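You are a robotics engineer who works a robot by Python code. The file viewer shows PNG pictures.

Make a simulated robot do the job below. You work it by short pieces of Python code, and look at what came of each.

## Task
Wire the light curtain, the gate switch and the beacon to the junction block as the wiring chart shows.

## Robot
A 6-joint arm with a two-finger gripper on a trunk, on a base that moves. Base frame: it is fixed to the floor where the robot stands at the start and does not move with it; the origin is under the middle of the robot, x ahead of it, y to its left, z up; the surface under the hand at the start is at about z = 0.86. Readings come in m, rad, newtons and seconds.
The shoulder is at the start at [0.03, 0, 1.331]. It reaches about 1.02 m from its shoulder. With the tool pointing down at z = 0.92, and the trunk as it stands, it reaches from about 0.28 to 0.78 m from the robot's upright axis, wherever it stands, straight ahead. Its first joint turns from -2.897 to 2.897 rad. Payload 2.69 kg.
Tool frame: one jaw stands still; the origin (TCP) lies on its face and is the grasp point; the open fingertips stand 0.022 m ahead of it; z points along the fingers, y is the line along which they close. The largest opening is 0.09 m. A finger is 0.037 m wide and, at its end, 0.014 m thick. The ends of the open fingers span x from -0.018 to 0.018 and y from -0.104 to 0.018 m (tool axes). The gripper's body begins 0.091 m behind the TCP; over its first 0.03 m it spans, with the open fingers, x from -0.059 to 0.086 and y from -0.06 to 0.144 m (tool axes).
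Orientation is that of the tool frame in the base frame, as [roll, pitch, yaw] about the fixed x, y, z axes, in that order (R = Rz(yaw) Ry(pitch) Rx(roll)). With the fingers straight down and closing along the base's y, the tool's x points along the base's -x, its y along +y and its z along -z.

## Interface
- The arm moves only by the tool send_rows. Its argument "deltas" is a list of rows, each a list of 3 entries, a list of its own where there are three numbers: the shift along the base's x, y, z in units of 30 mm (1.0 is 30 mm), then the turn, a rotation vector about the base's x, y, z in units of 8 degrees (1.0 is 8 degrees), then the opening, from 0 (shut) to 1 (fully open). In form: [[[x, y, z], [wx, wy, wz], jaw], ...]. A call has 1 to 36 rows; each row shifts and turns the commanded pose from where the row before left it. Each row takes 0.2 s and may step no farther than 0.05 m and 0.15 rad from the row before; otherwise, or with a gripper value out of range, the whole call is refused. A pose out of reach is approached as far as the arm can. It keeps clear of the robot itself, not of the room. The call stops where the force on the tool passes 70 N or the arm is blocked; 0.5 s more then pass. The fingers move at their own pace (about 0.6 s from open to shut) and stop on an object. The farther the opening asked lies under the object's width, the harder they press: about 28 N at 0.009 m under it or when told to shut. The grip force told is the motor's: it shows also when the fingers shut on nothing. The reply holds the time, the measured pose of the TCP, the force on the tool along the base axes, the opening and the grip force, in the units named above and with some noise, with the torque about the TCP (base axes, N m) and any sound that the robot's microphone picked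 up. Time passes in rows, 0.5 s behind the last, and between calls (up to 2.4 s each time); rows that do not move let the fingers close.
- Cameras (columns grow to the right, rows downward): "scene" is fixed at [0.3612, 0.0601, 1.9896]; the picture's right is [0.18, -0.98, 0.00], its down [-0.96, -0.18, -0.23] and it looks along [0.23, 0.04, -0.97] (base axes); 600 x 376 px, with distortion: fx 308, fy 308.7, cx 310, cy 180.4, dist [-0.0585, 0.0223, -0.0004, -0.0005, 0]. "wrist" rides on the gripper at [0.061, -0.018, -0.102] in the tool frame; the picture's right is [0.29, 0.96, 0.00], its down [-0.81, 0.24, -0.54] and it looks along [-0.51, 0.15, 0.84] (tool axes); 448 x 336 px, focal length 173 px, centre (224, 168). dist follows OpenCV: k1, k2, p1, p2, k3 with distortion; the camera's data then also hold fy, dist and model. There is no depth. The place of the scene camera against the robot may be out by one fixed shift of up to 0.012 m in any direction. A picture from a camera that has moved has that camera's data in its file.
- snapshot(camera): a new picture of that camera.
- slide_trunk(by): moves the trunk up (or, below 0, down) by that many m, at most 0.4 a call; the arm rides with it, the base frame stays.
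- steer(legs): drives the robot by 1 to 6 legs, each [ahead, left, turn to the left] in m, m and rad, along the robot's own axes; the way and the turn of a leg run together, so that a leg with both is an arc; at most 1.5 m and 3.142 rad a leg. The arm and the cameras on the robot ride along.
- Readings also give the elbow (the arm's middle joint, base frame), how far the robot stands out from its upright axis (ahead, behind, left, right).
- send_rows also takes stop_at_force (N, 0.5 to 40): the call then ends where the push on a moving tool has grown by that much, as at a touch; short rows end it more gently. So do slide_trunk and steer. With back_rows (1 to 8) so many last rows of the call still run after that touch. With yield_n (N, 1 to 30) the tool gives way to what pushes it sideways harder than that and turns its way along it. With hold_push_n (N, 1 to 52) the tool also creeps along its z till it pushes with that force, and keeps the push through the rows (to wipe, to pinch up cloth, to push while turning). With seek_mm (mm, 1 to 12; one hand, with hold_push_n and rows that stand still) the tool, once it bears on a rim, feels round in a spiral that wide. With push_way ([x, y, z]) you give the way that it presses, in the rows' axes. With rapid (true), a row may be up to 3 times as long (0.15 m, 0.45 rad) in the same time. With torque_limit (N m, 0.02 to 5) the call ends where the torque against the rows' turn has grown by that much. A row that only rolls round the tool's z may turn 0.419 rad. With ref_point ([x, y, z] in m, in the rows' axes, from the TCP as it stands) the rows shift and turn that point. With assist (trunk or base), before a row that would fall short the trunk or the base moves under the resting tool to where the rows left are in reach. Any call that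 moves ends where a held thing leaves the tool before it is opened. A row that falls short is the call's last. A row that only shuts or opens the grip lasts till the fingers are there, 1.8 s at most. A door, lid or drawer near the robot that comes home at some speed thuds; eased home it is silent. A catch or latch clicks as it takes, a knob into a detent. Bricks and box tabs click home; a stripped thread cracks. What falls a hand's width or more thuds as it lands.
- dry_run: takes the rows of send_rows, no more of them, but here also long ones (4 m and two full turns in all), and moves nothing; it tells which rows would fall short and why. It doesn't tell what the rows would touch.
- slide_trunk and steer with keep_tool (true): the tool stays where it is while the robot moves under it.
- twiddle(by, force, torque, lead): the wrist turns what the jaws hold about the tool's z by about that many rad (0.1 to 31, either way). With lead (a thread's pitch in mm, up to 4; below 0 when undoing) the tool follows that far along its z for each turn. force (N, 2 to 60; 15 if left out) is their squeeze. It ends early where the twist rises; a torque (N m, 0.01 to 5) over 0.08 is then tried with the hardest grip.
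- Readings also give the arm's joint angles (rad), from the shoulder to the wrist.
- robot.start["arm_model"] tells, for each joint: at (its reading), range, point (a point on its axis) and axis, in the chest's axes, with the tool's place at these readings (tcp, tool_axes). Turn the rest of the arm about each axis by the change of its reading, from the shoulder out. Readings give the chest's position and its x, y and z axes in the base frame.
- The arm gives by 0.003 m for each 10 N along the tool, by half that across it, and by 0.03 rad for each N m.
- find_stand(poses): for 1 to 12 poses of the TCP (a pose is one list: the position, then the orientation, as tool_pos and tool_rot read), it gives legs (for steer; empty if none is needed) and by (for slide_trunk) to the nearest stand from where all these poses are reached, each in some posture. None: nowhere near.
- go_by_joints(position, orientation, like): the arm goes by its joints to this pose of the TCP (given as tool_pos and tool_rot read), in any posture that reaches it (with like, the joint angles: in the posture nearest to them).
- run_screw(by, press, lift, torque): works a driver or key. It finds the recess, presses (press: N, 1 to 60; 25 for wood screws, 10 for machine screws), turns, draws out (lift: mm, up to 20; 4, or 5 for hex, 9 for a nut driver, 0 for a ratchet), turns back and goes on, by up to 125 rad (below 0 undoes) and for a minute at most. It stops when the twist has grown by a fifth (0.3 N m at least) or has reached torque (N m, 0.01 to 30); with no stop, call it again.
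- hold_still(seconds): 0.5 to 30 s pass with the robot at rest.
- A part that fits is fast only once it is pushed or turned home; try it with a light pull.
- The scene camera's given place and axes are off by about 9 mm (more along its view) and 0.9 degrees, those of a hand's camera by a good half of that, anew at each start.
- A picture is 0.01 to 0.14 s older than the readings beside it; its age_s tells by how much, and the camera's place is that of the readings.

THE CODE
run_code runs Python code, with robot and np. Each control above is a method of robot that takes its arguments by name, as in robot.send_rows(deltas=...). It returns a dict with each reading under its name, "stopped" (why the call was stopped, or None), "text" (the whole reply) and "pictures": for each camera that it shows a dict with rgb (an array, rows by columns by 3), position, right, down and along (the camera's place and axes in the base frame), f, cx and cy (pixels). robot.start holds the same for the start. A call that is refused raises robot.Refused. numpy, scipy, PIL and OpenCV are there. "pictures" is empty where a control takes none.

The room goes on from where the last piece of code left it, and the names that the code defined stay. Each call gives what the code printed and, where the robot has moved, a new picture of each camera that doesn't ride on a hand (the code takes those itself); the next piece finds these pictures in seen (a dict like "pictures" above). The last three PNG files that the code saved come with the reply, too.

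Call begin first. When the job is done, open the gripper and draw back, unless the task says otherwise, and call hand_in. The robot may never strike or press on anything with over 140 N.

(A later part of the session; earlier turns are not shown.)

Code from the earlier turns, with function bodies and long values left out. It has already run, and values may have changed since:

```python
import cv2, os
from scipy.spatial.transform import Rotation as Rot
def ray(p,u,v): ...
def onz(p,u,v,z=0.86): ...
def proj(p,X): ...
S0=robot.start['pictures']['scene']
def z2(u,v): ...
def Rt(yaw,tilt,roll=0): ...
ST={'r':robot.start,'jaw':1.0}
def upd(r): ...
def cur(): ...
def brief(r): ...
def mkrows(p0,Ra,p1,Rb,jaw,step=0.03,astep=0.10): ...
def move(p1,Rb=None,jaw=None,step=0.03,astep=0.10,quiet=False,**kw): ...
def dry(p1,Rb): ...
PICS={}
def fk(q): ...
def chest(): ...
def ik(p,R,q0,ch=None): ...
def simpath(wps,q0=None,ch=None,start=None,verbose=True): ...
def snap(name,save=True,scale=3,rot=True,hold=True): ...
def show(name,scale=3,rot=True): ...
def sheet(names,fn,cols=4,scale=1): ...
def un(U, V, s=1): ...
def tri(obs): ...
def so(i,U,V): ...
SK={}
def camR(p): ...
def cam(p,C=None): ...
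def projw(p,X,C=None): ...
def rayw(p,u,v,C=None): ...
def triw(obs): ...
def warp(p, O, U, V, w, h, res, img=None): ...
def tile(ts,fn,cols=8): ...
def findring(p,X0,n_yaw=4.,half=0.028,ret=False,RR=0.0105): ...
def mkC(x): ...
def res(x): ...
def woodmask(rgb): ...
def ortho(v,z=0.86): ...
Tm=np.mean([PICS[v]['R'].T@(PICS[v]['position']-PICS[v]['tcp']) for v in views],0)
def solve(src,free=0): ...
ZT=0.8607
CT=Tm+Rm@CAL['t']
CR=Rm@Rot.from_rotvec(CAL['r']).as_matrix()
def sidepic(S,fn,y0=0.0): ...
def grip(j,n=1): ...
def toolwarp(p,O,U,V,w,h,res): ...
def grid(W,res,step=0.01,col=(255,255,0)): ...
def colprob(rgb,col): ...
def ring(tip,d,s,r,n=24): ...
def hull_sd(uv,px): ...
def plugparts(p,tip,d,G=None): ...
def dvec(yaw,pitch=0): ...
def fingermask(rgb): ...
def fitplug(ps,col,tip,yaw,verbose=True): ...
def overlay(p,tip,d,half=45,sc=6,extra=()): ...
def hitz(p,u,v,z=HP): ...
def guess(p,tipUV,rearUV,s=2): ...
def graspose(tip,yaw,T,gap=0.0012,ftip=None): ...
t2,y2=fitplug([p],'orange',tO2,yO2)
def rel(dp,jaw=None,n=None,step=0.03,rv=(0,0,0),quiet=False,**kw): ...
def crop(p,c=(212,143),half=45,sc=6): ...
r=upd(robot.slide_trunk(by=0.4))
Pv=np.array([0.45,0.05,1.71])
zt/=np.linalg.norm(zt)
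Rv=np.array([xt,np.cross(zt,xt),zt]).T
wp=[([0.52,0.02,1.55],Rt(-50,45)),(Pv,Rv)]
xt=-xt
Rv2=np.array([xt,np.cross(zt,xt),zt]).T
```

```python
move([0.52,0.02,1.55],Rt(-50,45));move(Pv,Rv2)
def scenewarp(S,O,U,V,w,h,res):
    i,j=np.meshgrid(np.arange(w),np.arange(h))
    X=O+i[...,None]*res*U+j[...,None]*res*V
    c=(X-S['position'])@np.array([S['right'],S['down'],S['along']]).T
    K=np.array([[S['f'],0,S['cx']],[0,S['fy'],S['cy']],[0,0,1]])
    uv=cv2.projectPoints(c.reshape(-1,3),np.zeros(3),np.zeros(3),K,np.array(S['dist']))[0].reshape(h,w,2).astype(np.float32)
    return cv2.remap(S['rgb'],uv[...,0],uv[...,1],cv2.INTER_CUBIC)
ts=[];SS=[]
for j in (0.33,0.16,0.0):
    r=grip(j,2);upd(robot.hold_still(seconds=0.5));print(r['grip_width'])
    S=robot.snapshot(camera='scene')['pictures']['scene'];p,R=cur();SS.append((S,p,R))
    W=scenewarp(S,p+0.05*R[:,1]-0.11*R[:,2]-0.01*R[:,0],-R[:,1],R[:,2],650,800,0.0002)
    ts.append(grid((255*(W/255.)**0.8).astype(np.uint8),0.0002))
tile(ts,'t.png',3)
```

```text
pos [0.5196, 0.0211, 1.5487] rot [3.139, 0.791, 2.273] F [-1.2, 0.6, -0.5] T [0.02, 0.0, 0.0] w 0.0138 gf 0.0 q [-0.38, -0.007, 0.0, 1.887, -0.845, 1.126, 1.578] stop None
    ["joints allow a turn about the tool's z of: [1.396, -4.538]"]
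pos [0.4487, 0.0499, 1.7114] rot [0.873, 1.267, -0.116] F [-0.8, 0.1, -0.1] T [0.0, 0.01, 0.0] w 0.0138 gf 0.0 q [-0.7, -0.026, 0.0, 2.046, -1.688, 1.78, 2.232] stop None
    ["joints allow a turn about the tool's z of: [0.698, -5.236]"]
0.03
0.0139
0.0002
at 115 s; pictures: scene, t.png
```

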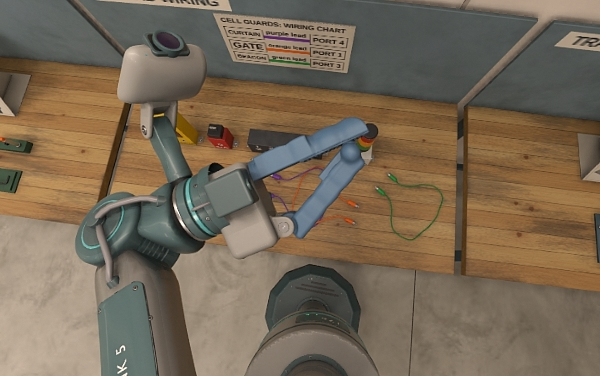

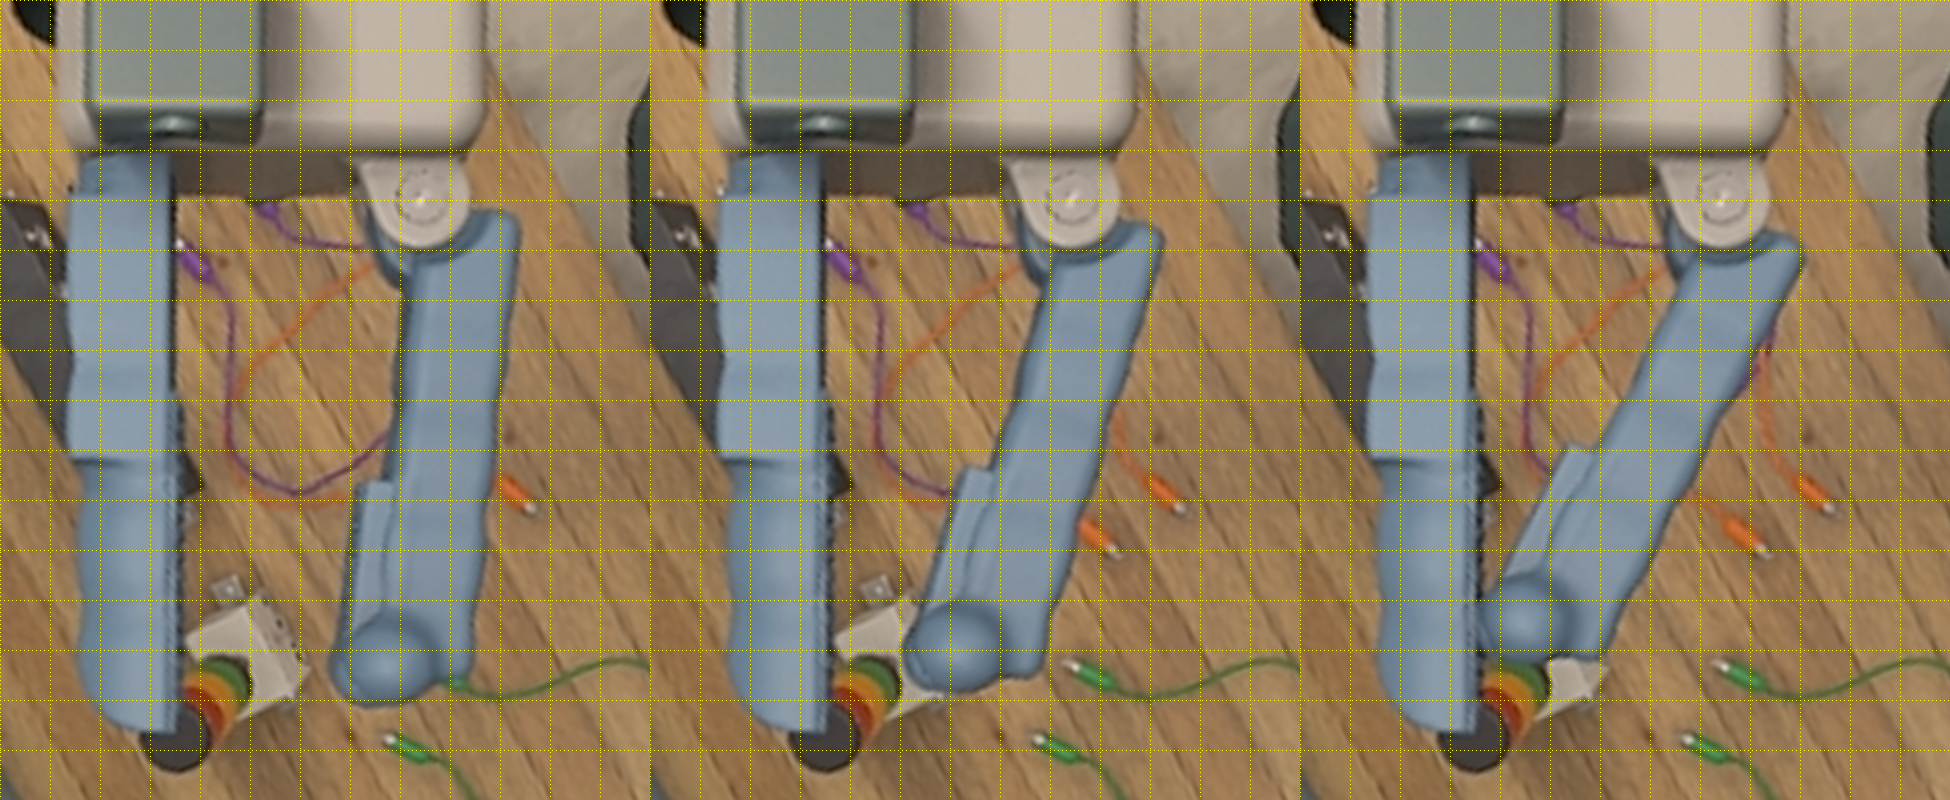

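```python
move([0.52,0.02,1.55],Rt(-50,45),jaw=0.27,quiet=True);move([0.50,-0.03,1.45],Rt(-70,0),quiet=True)
r=upd(robot.slide_trunk(by=-0.4));brief(r)
move([0.47,-0.06,0.95],Rt(-110,0))
p=snap('o2f',scale=2)
tO2,yO2=fitplug([p],'orange',t2,y2)
tile([overlay(p,tO2,dvec(yO2)),crop(PICS['o2c'],c=(300,140),half=30,sc=9),crop(PICS['o2c'],c=(365,208),half=30,sc=9)],'t.png',3)
```

```text
pos [0.4996, -0.0301, 1.0502] rot [3.14, 0.004, 1.922] F [0.2, -0.2, -1.1] T [0.0, 0.01, 0.0] w 0.0239 gf 0.1 q [0.063, 0.157, 0.0, 1.778, 0.0, 1.203, 1.157] stop None
pos [0.4698, -0.0586, 0.9504] rot [-3.14, -0.005, 1.215] F [0.2, 0.3, 0.2] T [0.03, 0.02, 0.0] w 0.0239 gf 0.0 q [0.136, 0.195, 0.0, 2.016, 0.009, 0.929, 1.787] stop None
    ["joints allow a turn about the tool's z of: [1.222, -4.712]"]
plug tip [ 0.465  -0.0759] yaw -104.8 rms 0.056
at 128 s; pictures: scene, o2f.png, t.png
```

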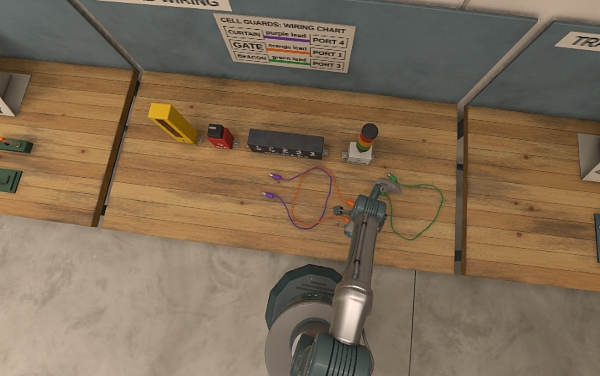

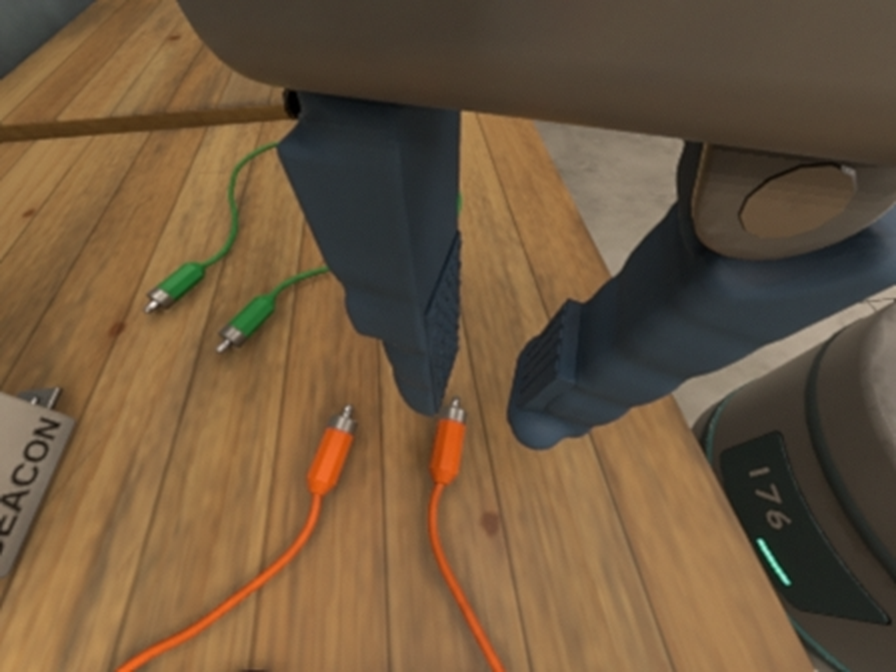

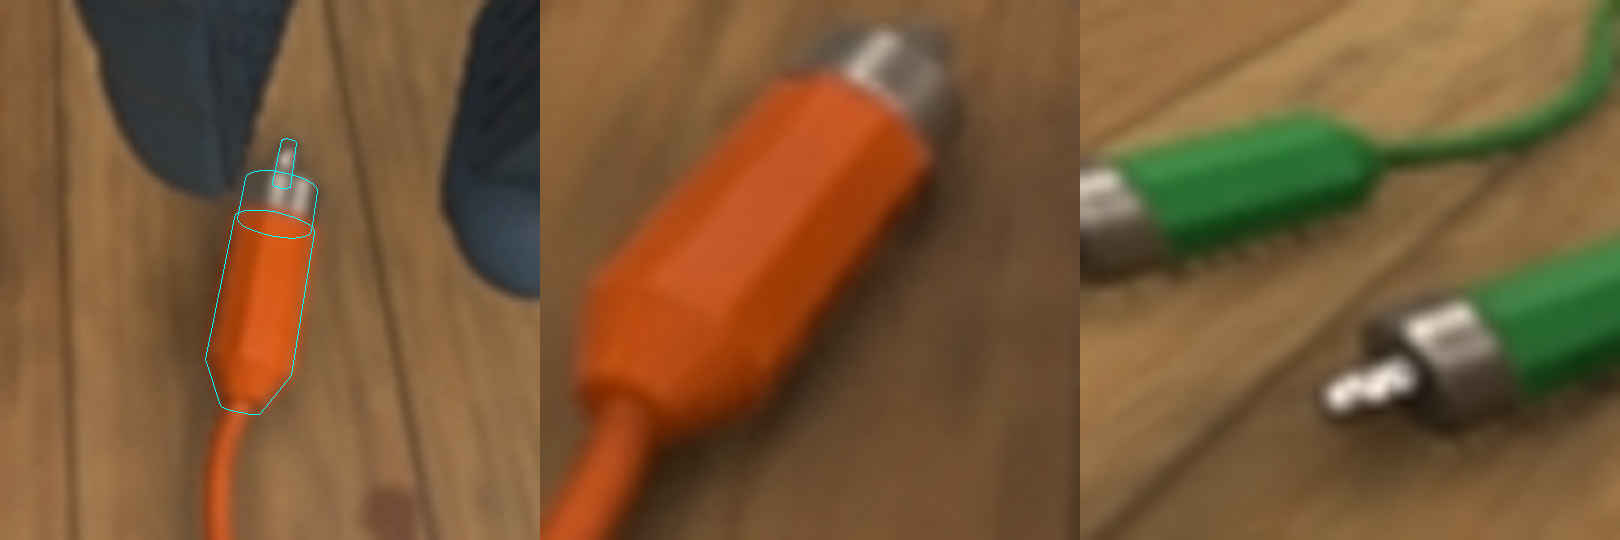

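```python
HP=ZT+0.007
def graspose2(tip,yaw,T,rho,ftip,gap=0.0012):
    R=Rt(yaw,T,rho);d=dvec(yaw);l=np.array([-d[1],d[0],0])
    corners=np.array([[0.0165,0,0.021],[-0.0165,0,0.021]])
    zt=ZT-(corners@R.T)[:,2].min()
    P=np.array(tip)-ftip*d;P[2]=zt
    # slide sideways so that the axis lies 0.0078+gap off the fixed face
    yv=R[:,1];k=(-(0.0078+gap)-(np.array(tip)-P)@yv)/(-(l@yv))
    return P+k*l,R
def tcpc(p): return p['position']-p['R']@Tm
def touch(d=0.004,f=2.5,quiet=True):
    r=rel([0,0,-d],step=0.001,stop_at_force=f,quiet=True)
    print('touch z',r['tool_pos'][2],'F',r['wrist_force'],'w',r['grip_width'],'gf',r['finger_force'],'stopped' if r['stopped'] else 'free');return r
P,R=graspose2(tO2,yO2,0,15,0.030);print(P)
move(P+[0,0,0.025],R,jaw=0.24,quiet=True)
p=snap('a',save=False);t2,y2=fitplug([p],'orange',tO2,yO2)
P,R=graspose2((tO2+t2)/2,(yO2+y2)/2,0,15,0.030)
move(P+[0,0,0.008],R,step=0.01,quiet=True)
touch(0.012);snap('b',save=False)
grip(0.18);touch();snap('c',save=False)
grip(0.145);touch();snap('d',save=False)
tile([crop(PICS[n]) for n in 'abcd'],'t.png',4)
```

```text
[ 0.4783 -0.0484  0.881 ]
plug tip [ 0.4665 -0.0771] yaw -103.3 rms 0.056
touch z 0.883 F [-0.5, 0.5, 0.9] w 0.0212 gf 0.1 stopped
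touch z 0.8814 F [0.2, 1.5, 1.3] w 0.0161 gf 0.0 stopped
touch z 0.8814 F [-0.1, 0.9, 1.0] w 0.0144 gf 2.7 stopped
at 137 s; pictures: scene
```

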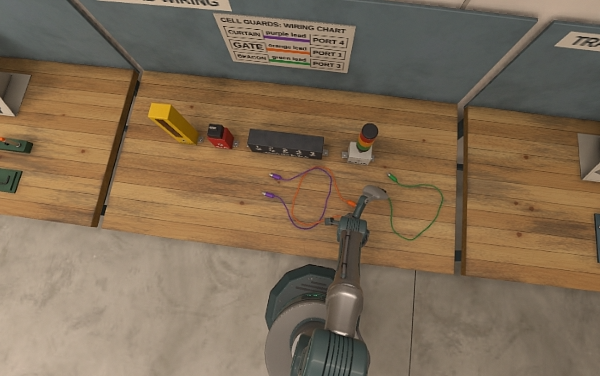

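View /workdir/runs/start0/t.png

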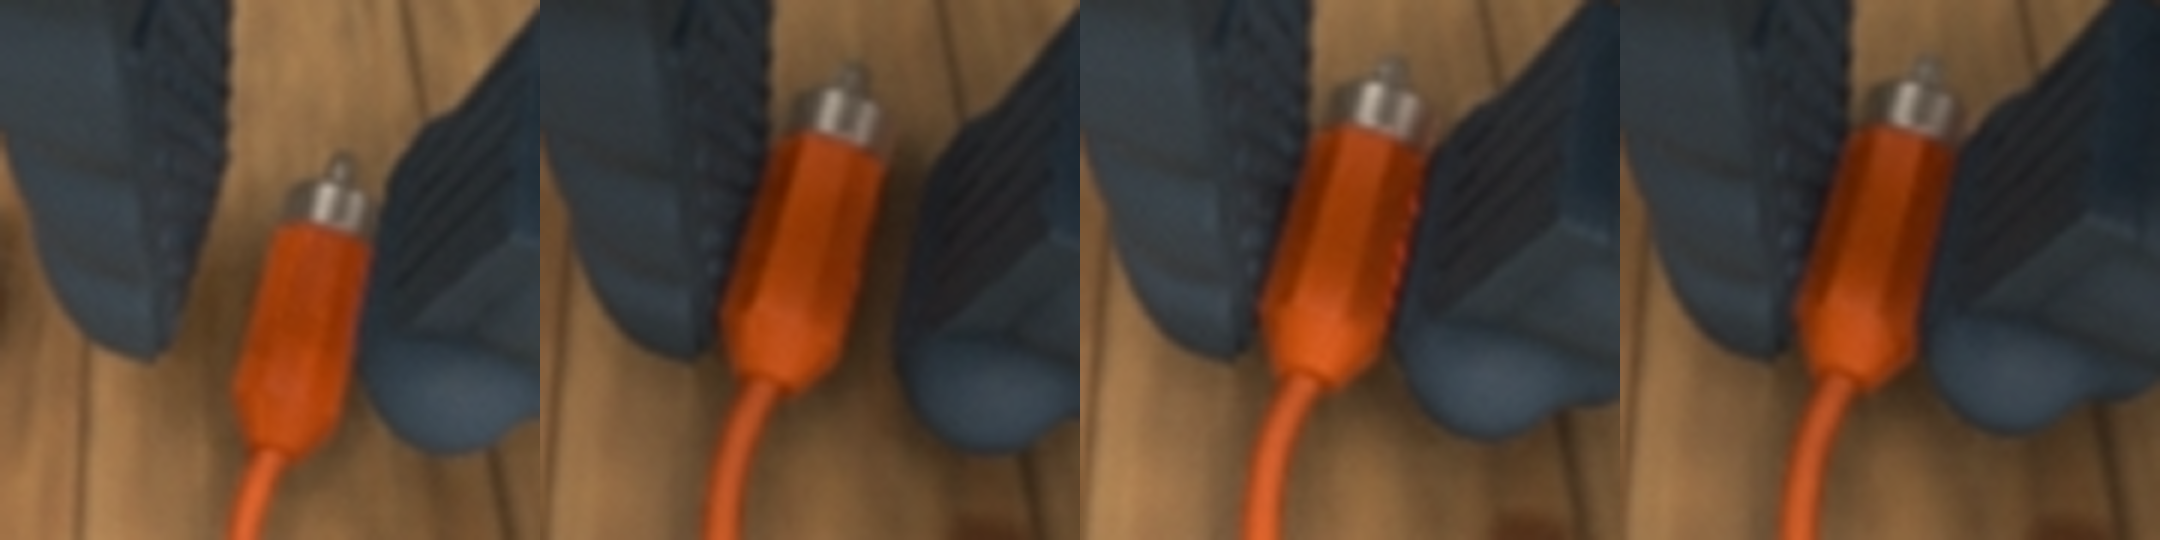

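```python
r=grip(0.105,2);print(r['grip_width'],r['finger_force'],r['wrist_force']);snap('a',save=False)
r=rel([0,0,0.01],step=0.003);snap('b',save=False)
for i in range(3):
    r=upd(robot.hold_still(seconds=2));print(r['grip_width'],r['finger_force'])
snap('c',save=False)
tile([crop(PICS[n]) for n in 'abc'],'t.png',3)
```

```text
0.0136 14.0 [-0.5, 0.4, 0.0]
pos [0.4781, -0.0475, 0.8916] rot [2.885, -0.001, 1.321] F [0.4, 0.0, 0.2] T [0.0, -0.03, 0.03] w 0.0136 gf 14.0 q [0.084, 0.192, 0.0, 2.246, -0.096, 0.452, 1.817] stop None
    ["joints allow a turn about the tool's z of: [1.222, -4.712]"]
0.0136 13.9
0.0136 14.1
0.0136 13.9
at 147 s; pictures: scene, t.png
```

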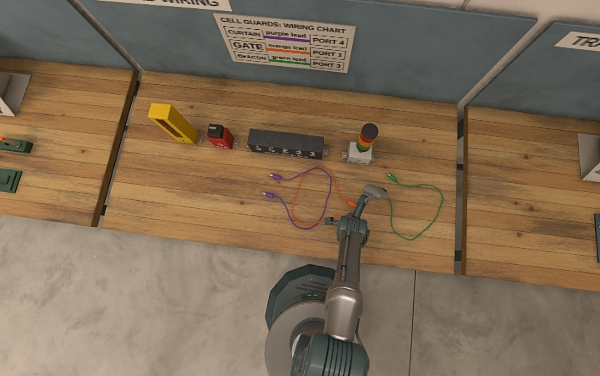

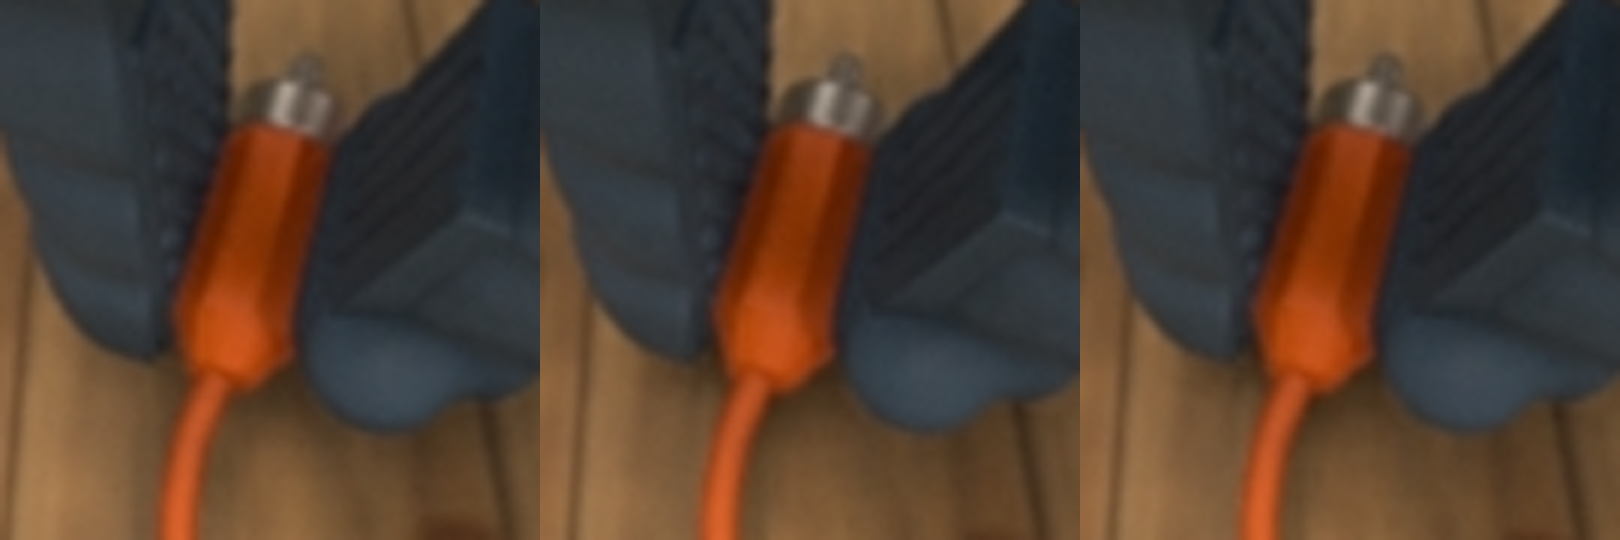

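```python
r=grip(0.0,2);print(r['grip_width'],r['finger_force'],r['wrist_force']);snap('a',save=False)
for i in range(3):
    r=upd(robot.hold_still(seconds=3));print(r['grip_width'],r['finger_force'])
snap('b',save=False)
tile([crop(PICS[n]) for n in 'cab'],'t.png',3)
```

```text
0.013 27.7 [-0.8, 0.8, 0.8]
0.013 27.3
0.013 27.8
0.013 28.0
at 158 s; pictures: scene, t.png
```

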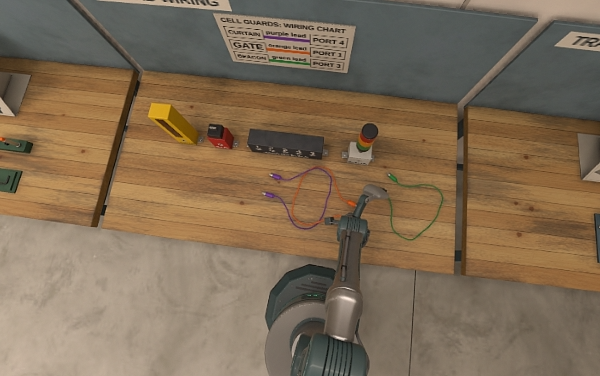

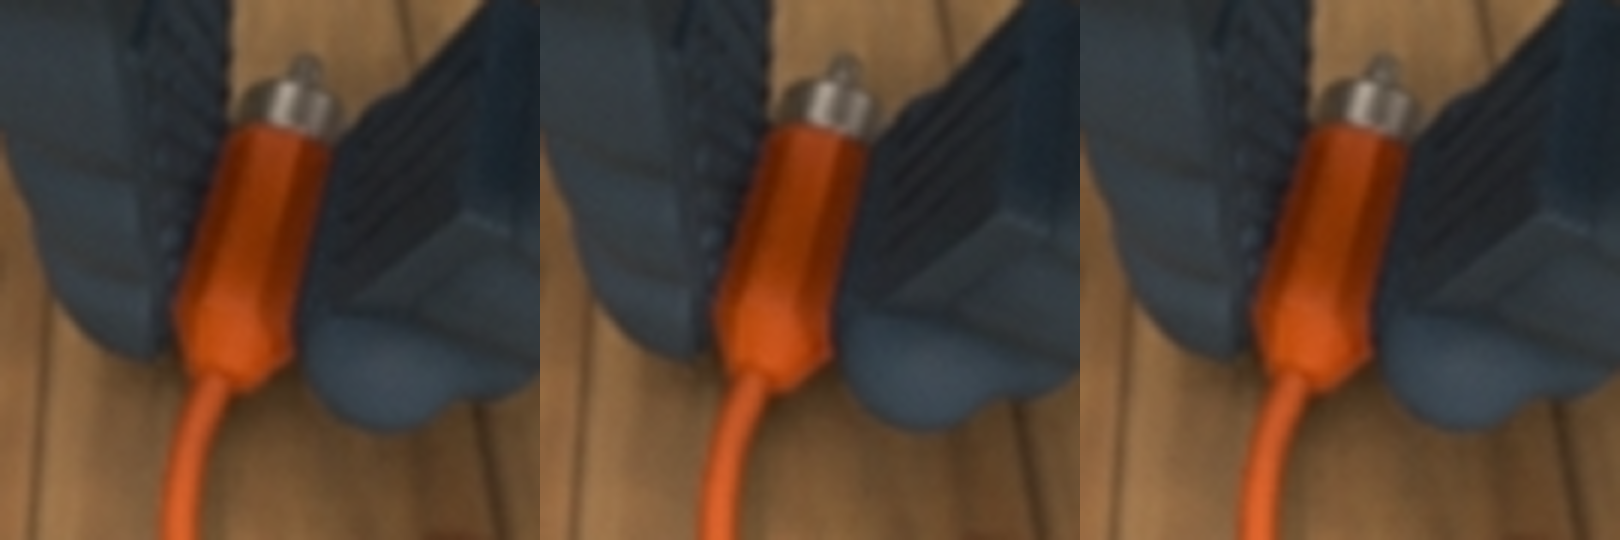

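```python
z0=0.8814
wp=[([0.478,-0.047,z0+0.06],Rt(-104,0,15)),([0.52,0.02,z0+0.07],Rt(-52,0,15)),([0.555,0.102,z0+0.05],Rt(0,0,15)),([0.555,0.102,z0+0.012],Rt(0,0,15))]
simpath(wp)
for w_ in wp:r=move(*w_,step=0.015,astep=0.07,quiet=True);print(r['grip_width'],r['stopped'])
snap('a',scale=2);
```

```text
[ 0.478  -0.047   0.9414] q [ 0.09  0.11  0.    2.19 -0.07  0.59  1.78] maxstep 0.07 min|q6| 0.52 err 0.0000 
[0.52   0.02   0.9514] q [0.05 0.21 0.   2.02 0.26 0.73 0.68] maxstep 0.12 min|q6| 0.59 err 0.0000 
[0.555  0.102  0.9314] q [-0.07  0.41  0.    1.78  0.32  0.96 -0.12] maxstep 0.09 min|q6| 0.74 err 0.0000 
[0.555  0.102  0.8934] q [-0.07  0.46  0.    1.81  0.35  0.87 -0.15] maxstep 0.04 min|q6| 0.87 err 0.0000 
0.013 None
0.013 None
0.013 None
0.013 None
at 167 s; pictures: scene, a.png
```

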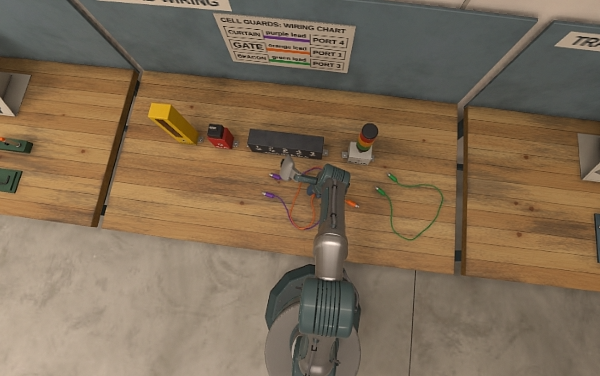

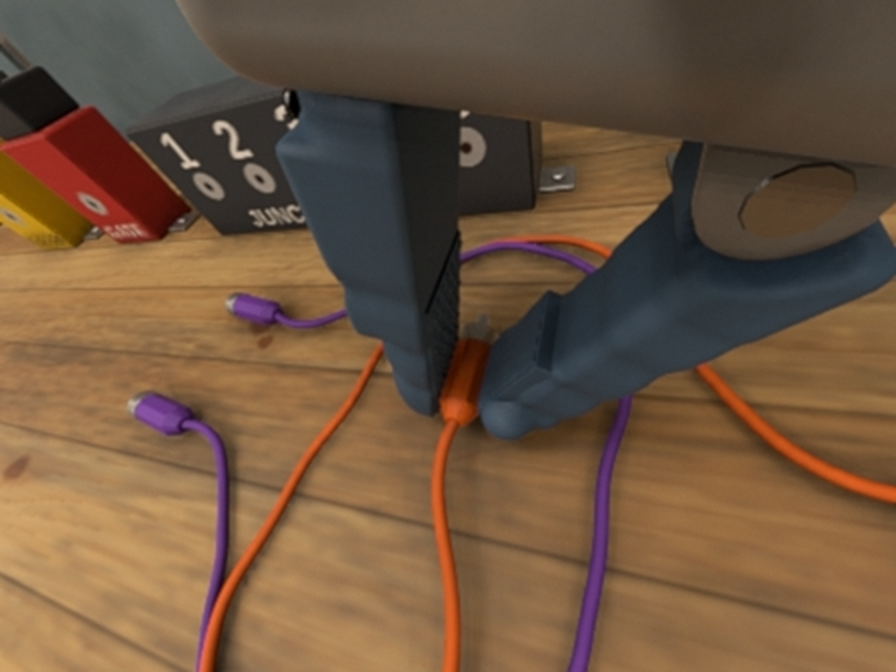

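```python
touch(0.016)
rel([0,0,0.0015],quiet=True);grip(0.17);rel([0,0,0.002],jaw=0.23,quiet=True);rel([0,0,0.03],step=0.008,quiet=True)
move([0.53,0.10,1.02],Rt(0,-10),jaw=1.0,quiet=True)
p=snap('a',scale=3)
```

```text
touch z 0.8808 F [0.0, 0.3, 0.7] w 0.013 gf 27.6 stopped
at 176 s; pictures: scene, a.png
```

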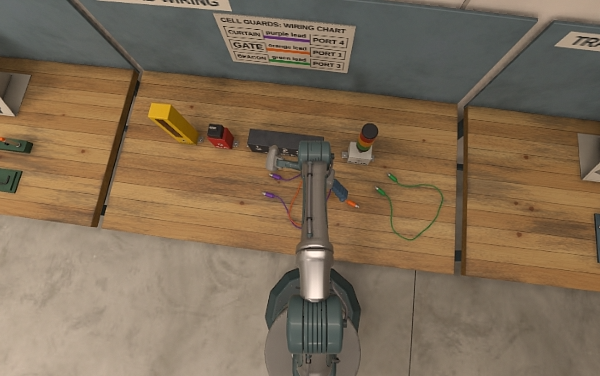

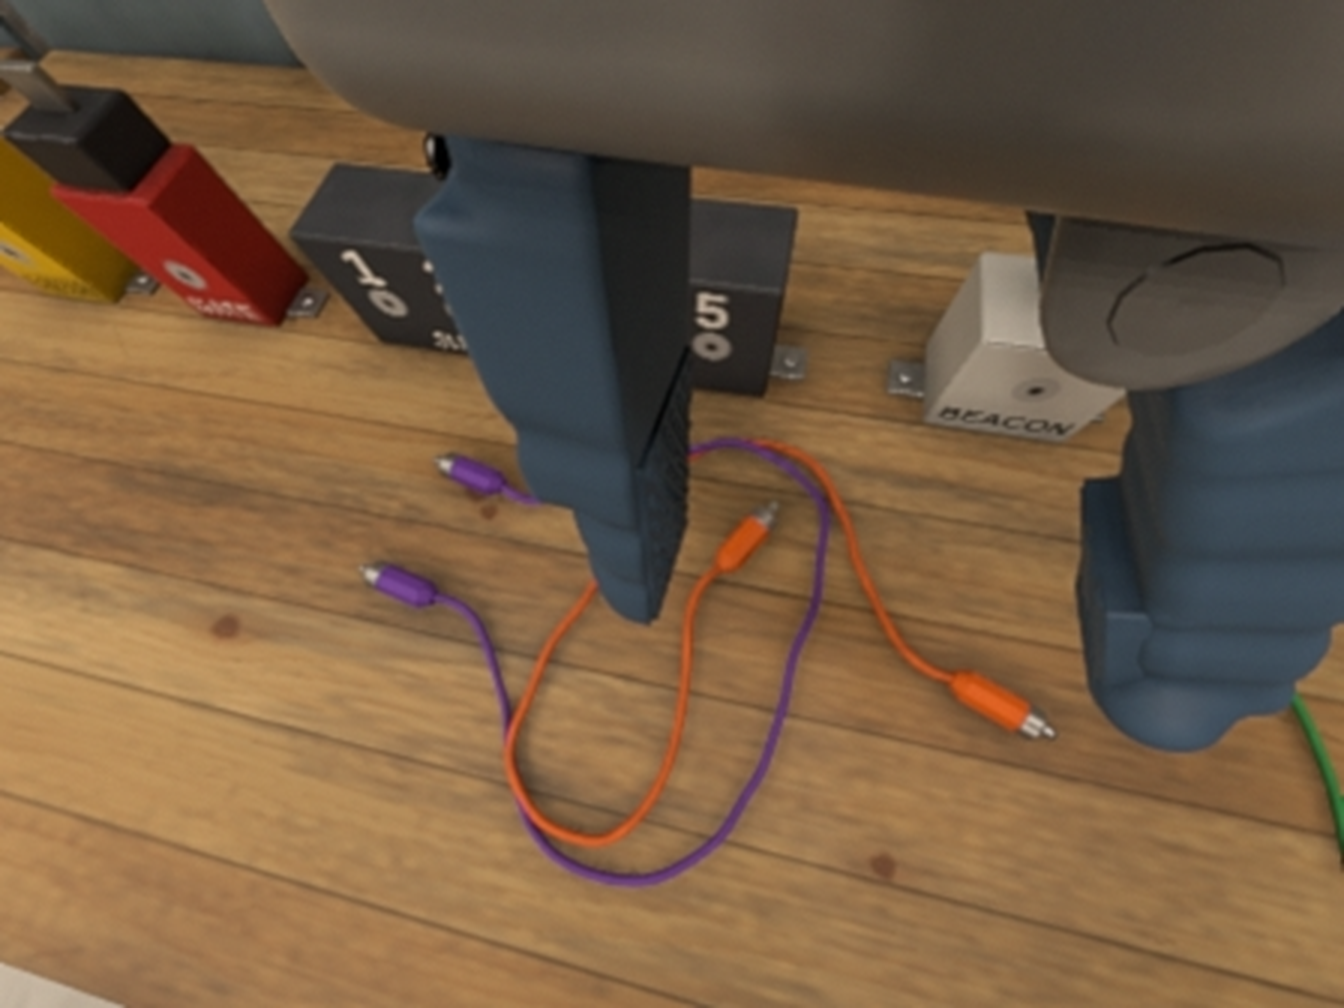

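```python
def look(col,tip,yaw,T=10,rho=15,ftip=0.034,name='L'):
    P,R=graspose2(tip,yaw,T,rho,ftip)
    d=dvec(yaw)
    move(P+[0,0,0.06]+0.02*d,Rt(yaw,0,0),jaw=0.5,quiet=True)
    p1=snap(name+'1',save=False);t,y=fitplug([p1],col,tip,yaw)
    P,R=graspose2(t,y,T,rho,ftip)
    move(P+[0,0,0.022],R,jaw=0.4,quiet=True)
    p2=snap(name+'2',save=False);t2,y2=fitplug([p2],col,t,y)
    t3,y3=fitplug([p1,p2],col,t2,y2)
    tile([overlay(p1,t3,dvec(y3)),overlay(p2,t3,dvec(y3))],'t.png',2);show(name+'1',2)
    return t3,y3
tP1,yP1=fitplug([PICS[v] for v in ('c0','c2','c11','c10')],'purple',[0.589,0.276],82)
P,R=graspose2(tP1,yP1,10,15,0.034)
simpath([(P+[0,0,0.12],Rt(yP1,0)),(P+[0,0,0.06],Rt(yP1,0)),(P,R)])
```

```text
plug tip [0.5891 0.2764] yaw 82.6 rms 0.136
[0.5797 0.2433 1.0034] q [-0.41  0.51  0.    1.39  0.    1.24 -1.03] maxstep 0.09 min|q6| 1.24 err 0.0000 
[0.5797 0.2433 0.9434] q [-0.41  0.56  0.    1.48  0.    1.1  -1.03] maxstep 0.07 min|q6| 1.10 err 0.0000 
[0.5797 0.2433 0.8834] q [-0.31  0.71  0.    1.41  0.29  1.2  -1.24] maxstep 0.08 min|q6| 1.12 err 0.0000
at 176 s; pictures: none, as the robot has not moved
```

```python
YAW=3.56;N=dvec(YAW);L=np.array([-N[1],N[0],0]);Z=np.array([0,0,1.])
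O3=np.array([0.673,0.2263,0])
def dev(X): X=np.array(X)-O3;return np.array([X@N,X@L,X[2]])
def und(a): return O3+a[0]*N+a[1]*L+a[2]*Z
def onface(p,U,V,s,depth=0.):
    o,d=rayw(p,*un(U,V,s));return dev(o+d*(((O3-o)@N+depth)/(d@N)))
v2,v3,v1,ch=PICS['v2'],PICS['v3'],PICS['v1'],PICS['chart']
print('block top',onface(v3,900,384,3),'bottom',onface(v3,900,541,3),'BL',onface(v2,117,296,3))
pa=PICS['a']
print('block TL',onface(pa,291,238,3),'TR',onface(pa,783,291,3),'BR',onface(pa,765,393,3),'back',dev(hitz(pa,*un(797,208,3),z=0.956)))
print('gate red TL',onface(v3,100,258,3),'TR',onface(v3,245,276,3),'BR',onface(v3,376,447,3),'head TL',onface(v3,44,168,3,0.004),'TR',onface(v3,167,180,3,0.004),'key',onface(v3,53,68,3,0.024),onface(v3,120,68,3,0.024))
print('curtain BR',onface(v3,145,407,3),'ring',onface(v3,14,336,3),onface(pa,12,252,3),onface(v1,136,246,2),'top',onface(v1,18,28,2))
print('beacon ring',onface(v2,838,332,3),onface(pa,1036,390,3),'TL',onface(v2,753,254,3),'TR',onface(v2,969,279,3),'lamp',onface(ch,567,535,2,0.03),onface(ch,600,418,2,0.03))
for n in ('p1','p3','p4','gate'):print(n,dev(SK[n]))
```

```text
block top [ 0.     -0.0184  0.9548] bottom [-0.     -0.0493  0.8649] BL [0.     0.1269 0.8679]
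block TL [-0.      0.1323  0.9477] TR [ 0.     -0.1341  0.9516] BR [ 0.     -0.1347  0.8689] back [ 0.0501 -0.1338  0.956 ]
gate red TL [0.     0.2698 0.9617] TR [0.     0.2079 0.9624] BR [-0.      0.2092  0.8664] head TL [0.004  0.262  0.9913] TR [0.004  0.2149 0.9918] key [0.024  0.2539 1.0115] [0.024  0.2278 1.0129]
curtain BR [0.     0.3486 0.8657] ring [-0.      0.3795  0.9083] [0.     0.3841 0.9052] [-0.      0.3885  0.9022] top [-0.      0.2839  1.1261]
beacon ring [-0.     -0.2691  0.9077] [-0.     -0.271   0.9057] TL [ 0.     -0.2305  0.9371] TR [-0.     -0.3073  0.9371] lamp [ 0.03   -0.2789  0.979 ] [ 0.03   -0.2767  1.1182]
p1 [0.     0.0998 0.9058]
p3 [ 0.     -0.      0.9059]
p4 [-0.0001 -0.0501  0.9059]
gate [0.0001 0.2447 0.9057]
at 176 s; pictures: none, as the robot has not moved
```

```python
BOX={'block':([0,-0.136,0.86],[0.062,0.136,0.955]),'gate':([0,0.207,0.86],[0.055,0.277,0.964]),'gatehead':([0.002,0.213,0.96],[0.05,0.27,0.995]),'key':([0.015,0.225,0.99],[0.035,0.26,1.018]),'curtain':([0,0.347,0.86],[0.06,0.42,1.15]),'beacon':([0,-0.31,0.86],[0.07,-0.229,0.94]),'lamp':([0.005,-0.3,0.94],[0.06,-0.24,1.13])}
def boxpts(lo,hi,st=0.008):
    g=[np.linspace(a,b,int(np.ceil((b-a)/st))+1) for a,b in zip(lo,hi)];return np.array(np.meshgrid(*g)).reshape(3,-1).T
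def handpts(w):
    H={'fixed':boxpts([-.0185,0,-.095],[.0185,.02,.015]),'tip':boxpts([-.0175,0,.015],[.0175,.006,.0215]),'body':boxpts([-.027,-.064,-.145],[.027,.025,-.092]),'box':boxpts([-.059,-.017,-.135],[-.02,.017,-.089]),'cam':boxpts([.02,-.04,-.135],[.086,.005,-.095]),'pod':boxpts([-.04,.06,-.17],[.04,.15,-.091]),'wrist':boxpts([-.05,-.06,-.29],[.05,.06,-.17],0.015)}
    m=boxpts([-.0185,-.021,0.0],[.0185,.009,.094]);a=np.arcsin(np.clip((0.0485-0.0095-w)/0.093,-1,1))
    c,s=np.cos(a),np.sin(a);H['moving']=np.c_[m[:,0],-0.0485+m[:,1]*c+m[:,2]*s,-0.0846-m[:,1]*s+m[:,2]*c]
    return H
def clear(P,R,w=None,n=3,pr=True):
    if w is None:w=ST['jaw']*0.09
    out=[]
    for k,pts in handpts(w).items():
        X=pts@R.T+P;D=np.c_[(X-O3)@N,(X-O3)@L,X[:,2]]
        for b,(lo,hi) in BOX.items():
            q=np.maximum(np.array(lo)-D,D-np.array(hi));sd=np.linalg.norm(np.maximum(q,0),axis=1)+np.minimum(q.max(1),0)
            out.append((round(sd.min()*1000,1),k,b))
        if k not in('fixed','tip','moving'):out.append((round((X[:,2].min()-ZT)*1000,1),k,'table'))
    out.sort()
    if pr:print([(float(a),b,c) for a,b,c in out[:n]])
    return out[0][0]
for T in (0,10):
    P,R=graspose2(tP1,yP1,T,15,0.034);clear(P,R,0.022);clear(P+[0,0,0.022],R,0.036)
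SK['cur']=und([0,0.382,0.9057]);SK['bea']=und([0,-0.270,0.9057])
tipt=R.T@(tP1-P);print(tipt,R.T@dvec(yP1))
for n in ('p1','p3','p4','gate','cur','bea'):
    for rho in (0,15,32):
        R=Rt(YAW,10,rho);P=SK[n]+0.009*N-R@tipt;print(n,rho,end=' ');clear(P,R,0.02,n=5)
```

```text
[(3.1, 'moving', 'block'), (3.5, 'body', 'block'), (35.2, 'cam', 'block')]
[(5.5, 'moving', 'block'), (20.6, 'body', 'block'), (45.3, 'cam', 'block')]
[(4.7, 'moving', 'block'), (6.5, 'body', 'block'), (38.4, 'cam', 'block')]
[(7.6, 'moving', 'block'), (24.0, 'body', 'block'), (46.8, 'cam', 'block')]
[-0.0311 -0.009   0.0196] [-0.9848  0.      0.1736]
p1 0 [(4.0, 'tip', 'block'), (4.1, 'fixed', 'block'), (4.7, 'moving', 'block'), (16.4, 'pod', 'key'), (21.5, 'pod', 'gatehead')]
p1 15 [(4.0, 'tip', 'block'), (4.1, 'fixed', 'block'), (4.7, 'moving', 'block'), (38.2, 'pod', 'key'), (44.4, 'body', 'block')]
p1 32 [(4.0, 'tip', 'block'), (4.1, 'fixed', 'block'), (4.7, 'moving', 'block'), (20.2, 'body', 'block'), (38.3, 'box', 'block')]
p3 0 [(4.0, 'tip', 'block'), (4.2, 'fixed', 'block'), (4.7, 'moving', 'block'), (58.2, 'pod', 'gatehead'), (58.7, 'box', 'block')]
p3 15 [(4.0, 'tip', 'block'), (4.2, 'fixed', 'block'), (4.7, 'moving', 'block'), (44.5, 'body', 'block'), (53.1, 'box', 'block')]
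p3 32 [(4.0, 'tip', 'block'), (4.2, 'fixed', 'block'), (4.7, 'moving', 'block'), (20.3, 'body', 'block'), (38.4, 'box', 'block')]
p4 0 [(4.1, 'tip', 'block'), (4.3, 'fixed', 'block'), (4.8, 'moving', 'block'), (58.7, 'box', 'block'), (60.7, 'pod', 'block')]
p4 15 [(4.1, 'tip', 'block'), (4.3, 'fixed', 'block'), (4.8, 'moving', 'block'), (44.5, 'body', 'block'), (53.2, 'box', 'block')]
p4 32 [(4.1, 'tip', 'block'), (4.3, 'fixed', 'block'), (4.8, 'moving', 'block'), (24.4, 'wrist', 'lamp'), (26.4, 'body', 'block')]
gate 0 [(-0.5, 'box', 'key'), (1.3, 'pod', 'curtain'), (3.9, 'tip', 'gate'), (4.1, 'fixed', 'gate'), (4.9, 'moving', 'gate')]
gate 15 [(-1.1, 'box', 'key'), (1.3, 'pod', 'curtain'), (3.9, 'tip', 'gate'), (4.1, 'fixed', 'gate'), (4.9, 'moving', 'gate')]
gate 32 [(3.9, 'tip', 'gate'), (4.1, 'fixed', 'gate'), (4.7, 'moving', 'gate'), (13.5, 'fixed', 'gatehead'), (16.6, 'box', 'gatehead')]
cur 0 [(-17.6, 'box', 'curtain'), (4.0, 'tip', 'curtain'), (4.2, 'fixed', 'curtain'), (5.0, 'moving', 'curtain'), (5.3, 'wrist', 'curtain')]
cur 15 [(-17.6, 'box', 'curtain'), (1.4, 'pod', 'curtain'), (4.0, 'tip', 'curtain'), (4.2, 'fixed', 'curtain'), (5.0, 'moving', 'curtain')]
cur 32 [(0.8, 'box', 'curtain'), (1.4, 'pod', 'curtain'), (4.0, 'tip', 'curtain'), (4.2, 'fixed', 'curtain'), (5.0, 'moving', 'curtain')]
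bea 0 [(-12.6, 'box', 'lamp'), (4.0, 'tip', 'beacon'), (4.2, 'fixed', 'beacon'), (4.8, 'moving', 'beacon'), (10.3, 'wrist', 'lamp')]
bea 15 [(-12.6, 'box', 'lamp'), (4.0, 'tip', 'beacon'), (4.2, 'fixed', 'beacon'), (4.8, 'moving', 'beacon'), (9.9, 'pod', 'lamp')]
bea 32 [(4.0, 'tip', 'beacon'), (4.2, 'fixed', 'beacon'), (4.7, 'moving', 'beacon'), (6.4, 'box', 'lamp'), (6.4, 'pod', 'lamp')]
at 176 s; pictures: none, as the robot has not moved
```

```python
def look(col,tip,yaw,T=10,rho=15,ftip=0.034,name='L'):
    P,R=graspose2(tip,yaw,T,rho,ftip)
    d=dvec(yaw)
    assert clear(P+[0,0,0.06]+0.02*d,Rt(yaw,0,0),0.032)>2
    move(P+[0,0,0.06]+0.02*d,Rt(yaw,0,0),jaw=0.35,quiet=True)
    p1=snap(name+'1',save=False);t,y=fitplug([p1],col,tip,yaw)
    P,R=graspose2(t,y,T,rho,ftip)
    assert clear(P+[0,0,0.018],R,0.032)>2
    move(P+[0,0,0.018],R,quiet=True,step=0.015,astep=0.06)
    p2=snap(name+'2',save=False);t2,y2=fitplug([p2],col,t,y)
    t3,y3=fitplug([p1,p2],col,t2,y2)
    tile([overlay(p1,t3,dvec(y3)),overlay(p2,t3,dvec(y3))],'t.png',2);show(name+'1',2)
    return t3,y3
P,R=graspose2(tP1,yP1,10,15,0.034)
move(P+[-0.02,0,0.14],Rt(yP1,0),jaw=0.35)
tP1,yP1=look('purple',tP1,yP1)
```

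```text
pos [0.5578, 0.2424, 1.0234] rot [3.135, -0.001, -1.698] F [-0.3, -0.1, 0.3] T [0.03, -0.03, 0.01] w 0.0315 gf 0.1 q [-0.429, 0.445, 0.0, 1.44, 0.003, 1.258, -1.014] stop None
    ["joints allow a turn about the tool's z of: [4.014, -1.92]"]
[(21.8, 'moving', 'block'), (83.0, 'body', 'block'), (84.7, 'fixed', 'block')]
plug tip [0.5887 0.2771] yaw 82.0 rms 0.107
[(7.7, 'moving', 'block'), (21.4, 'body', 'block'), (45.6, 'cam', 'block')]
plug tip [0.5898 0.2772] yaw 81.6 rms 0.088
plug tip [0.5895 0.2772] yaw 81.6 rms 0.124
at 184 s; pictures: scene, t.png, L1.png
```

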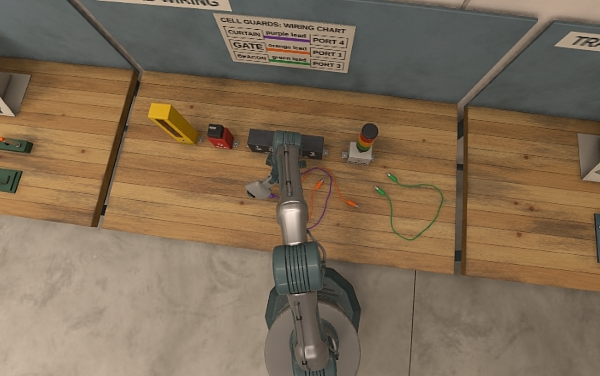

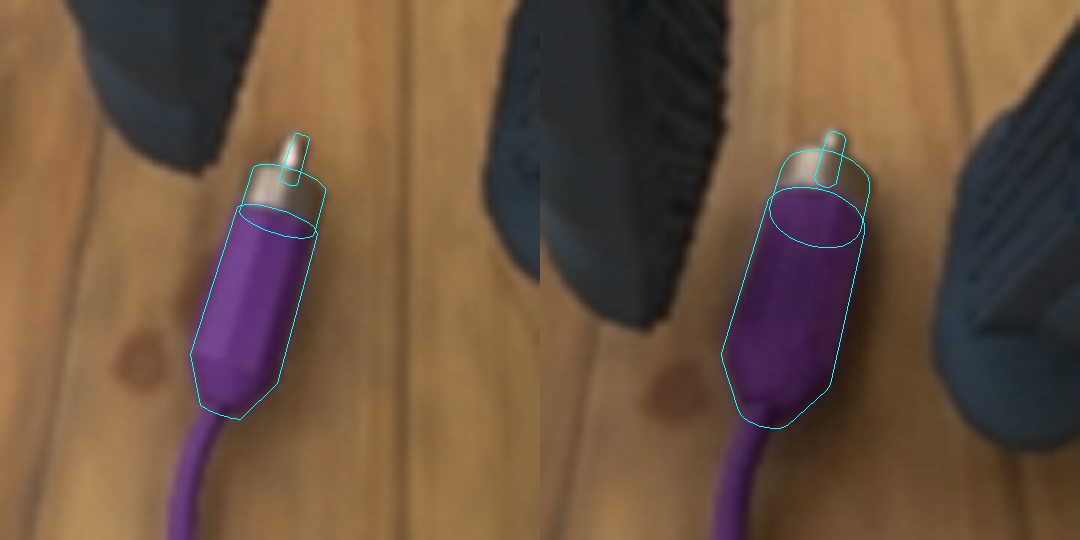

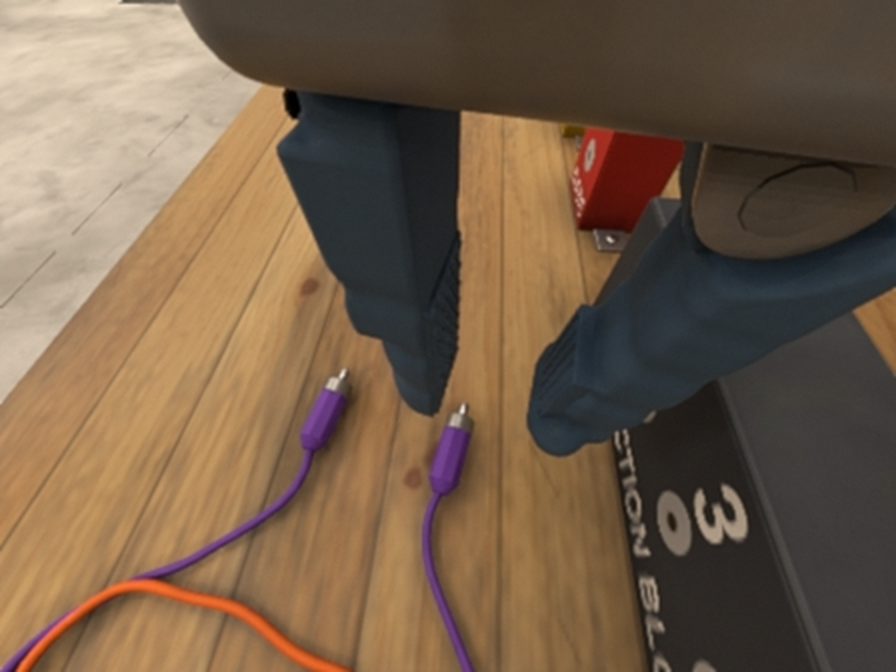

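```python
def pick(tip,yaw,T=10,rho=16,ftip=0.034):
    P,R=graspose2(tip,yaw,T,rho,ftip)
    assert clear(P,R,0.022)>2
    move(P+[0,0,0.009],R,jaw=0.245,step=0.006,astep=0.04,quiet=True)
    touch(0.013);snap('g0',save=False)
    grip(0.18);touch()
    grip(0.14);touch();snap('g1',save=False)
    r=grip(0.105,2);print(r['grip_width'],r['finger_force'])
    r=grip(0.0,2);print(r['grip_width'],r['finger_force'],r['wrist_force']);snap('g2',save=False)
    r=rel([0,0,0.012],step=0.003,quiet=True);upd(robot.hold_still(seconds=2));snap('g3',save=False)
    print('lifted',ST['r']['grip_width'],ST['r']['finger_force'])
    tile([crop(PICS[n],sc=5) for n in ('g0','g1','g2','g3')],'t.png',4)
pick(tP1,yP1)
```

```text
[(3.8, 'moving', 'block'), (4.5, 'body', 'block'), (37.5, 'cam', 'block')]
touch z 0.8863 F [-0.6, 0.2, 1.4] w 0.0216 gf 0.0 stopped
touch z 0.8848 F [-1.1, 0.5, 2.1] w 0.0164 gf 0.1 stopped
touch z 0.8848 F [-1.2, 1.3, 1.7] w 0.0143 gf 4.5 stopped
0.0137 12.7
0.0133 27.9 [-0.4, 0.6, 0.7]
lifted 0.0133 27.7
at 197 s; pictures: scene, t.png
```

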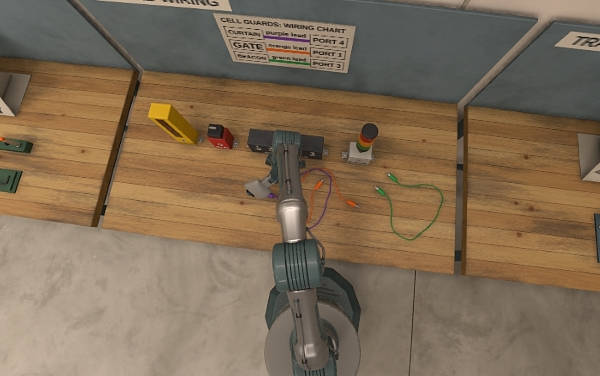

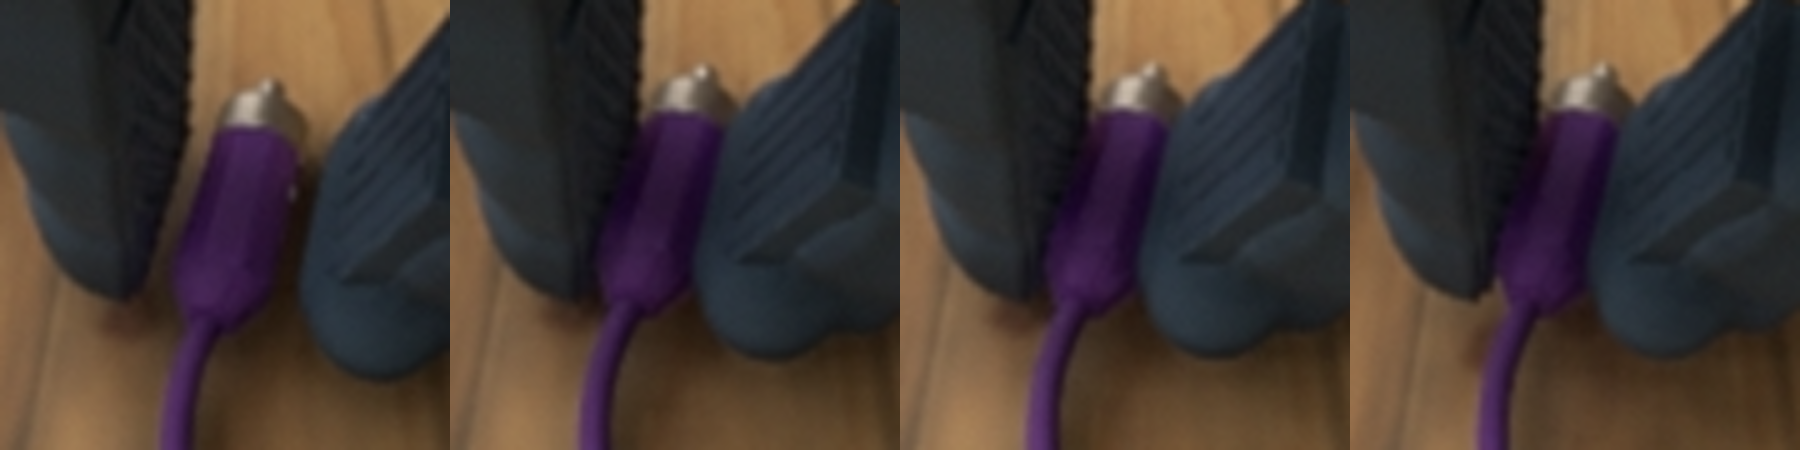

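```python
def toCam(p,tip,d): o,Rc=cam(p);return Rc.T@(tip-o),Rc.T@d
def fromCam(p,h): o,Rc=cam(p);return o+Rc@h[0],Rc@h[1]
def gam(W,g=0.7):return (255*(W/255.)**g).astype(np.uint8)
tg,yg=fitplug([PICS['g0']],'purple',tP1,yP1)
tg2,yg2=fitplug([PICS['g2']],'purple',tg,yg)
HAND=toCam(PICS['g2'],tg2,dvec(yg2))
print('tool frame',CT+CR@HAND[0],CR@HAND[1])
tile([gam(overlay(PICS['g0'],tg,dvec(yg),half=36,sc=9)),gam(overlay(PICS['g2'],tg2,dvec(yg2),half=36,sc=9)),gam(overlay(PICS['g3'],*fromCam(PICS['g3'],HAND),half=36,sc=9))],'t.png',3)
```

```text
plug tip [0.5905 0.2753] yaw 80.9 rms 0.109
plug tip [0.5845 0.2798] yaw 82.0 rms 0.175
tool frame [-0.0314 -0.0056  0.0222] [-0.9844  0.0074  0.1757]
at 197 s; pictures: t.png
```

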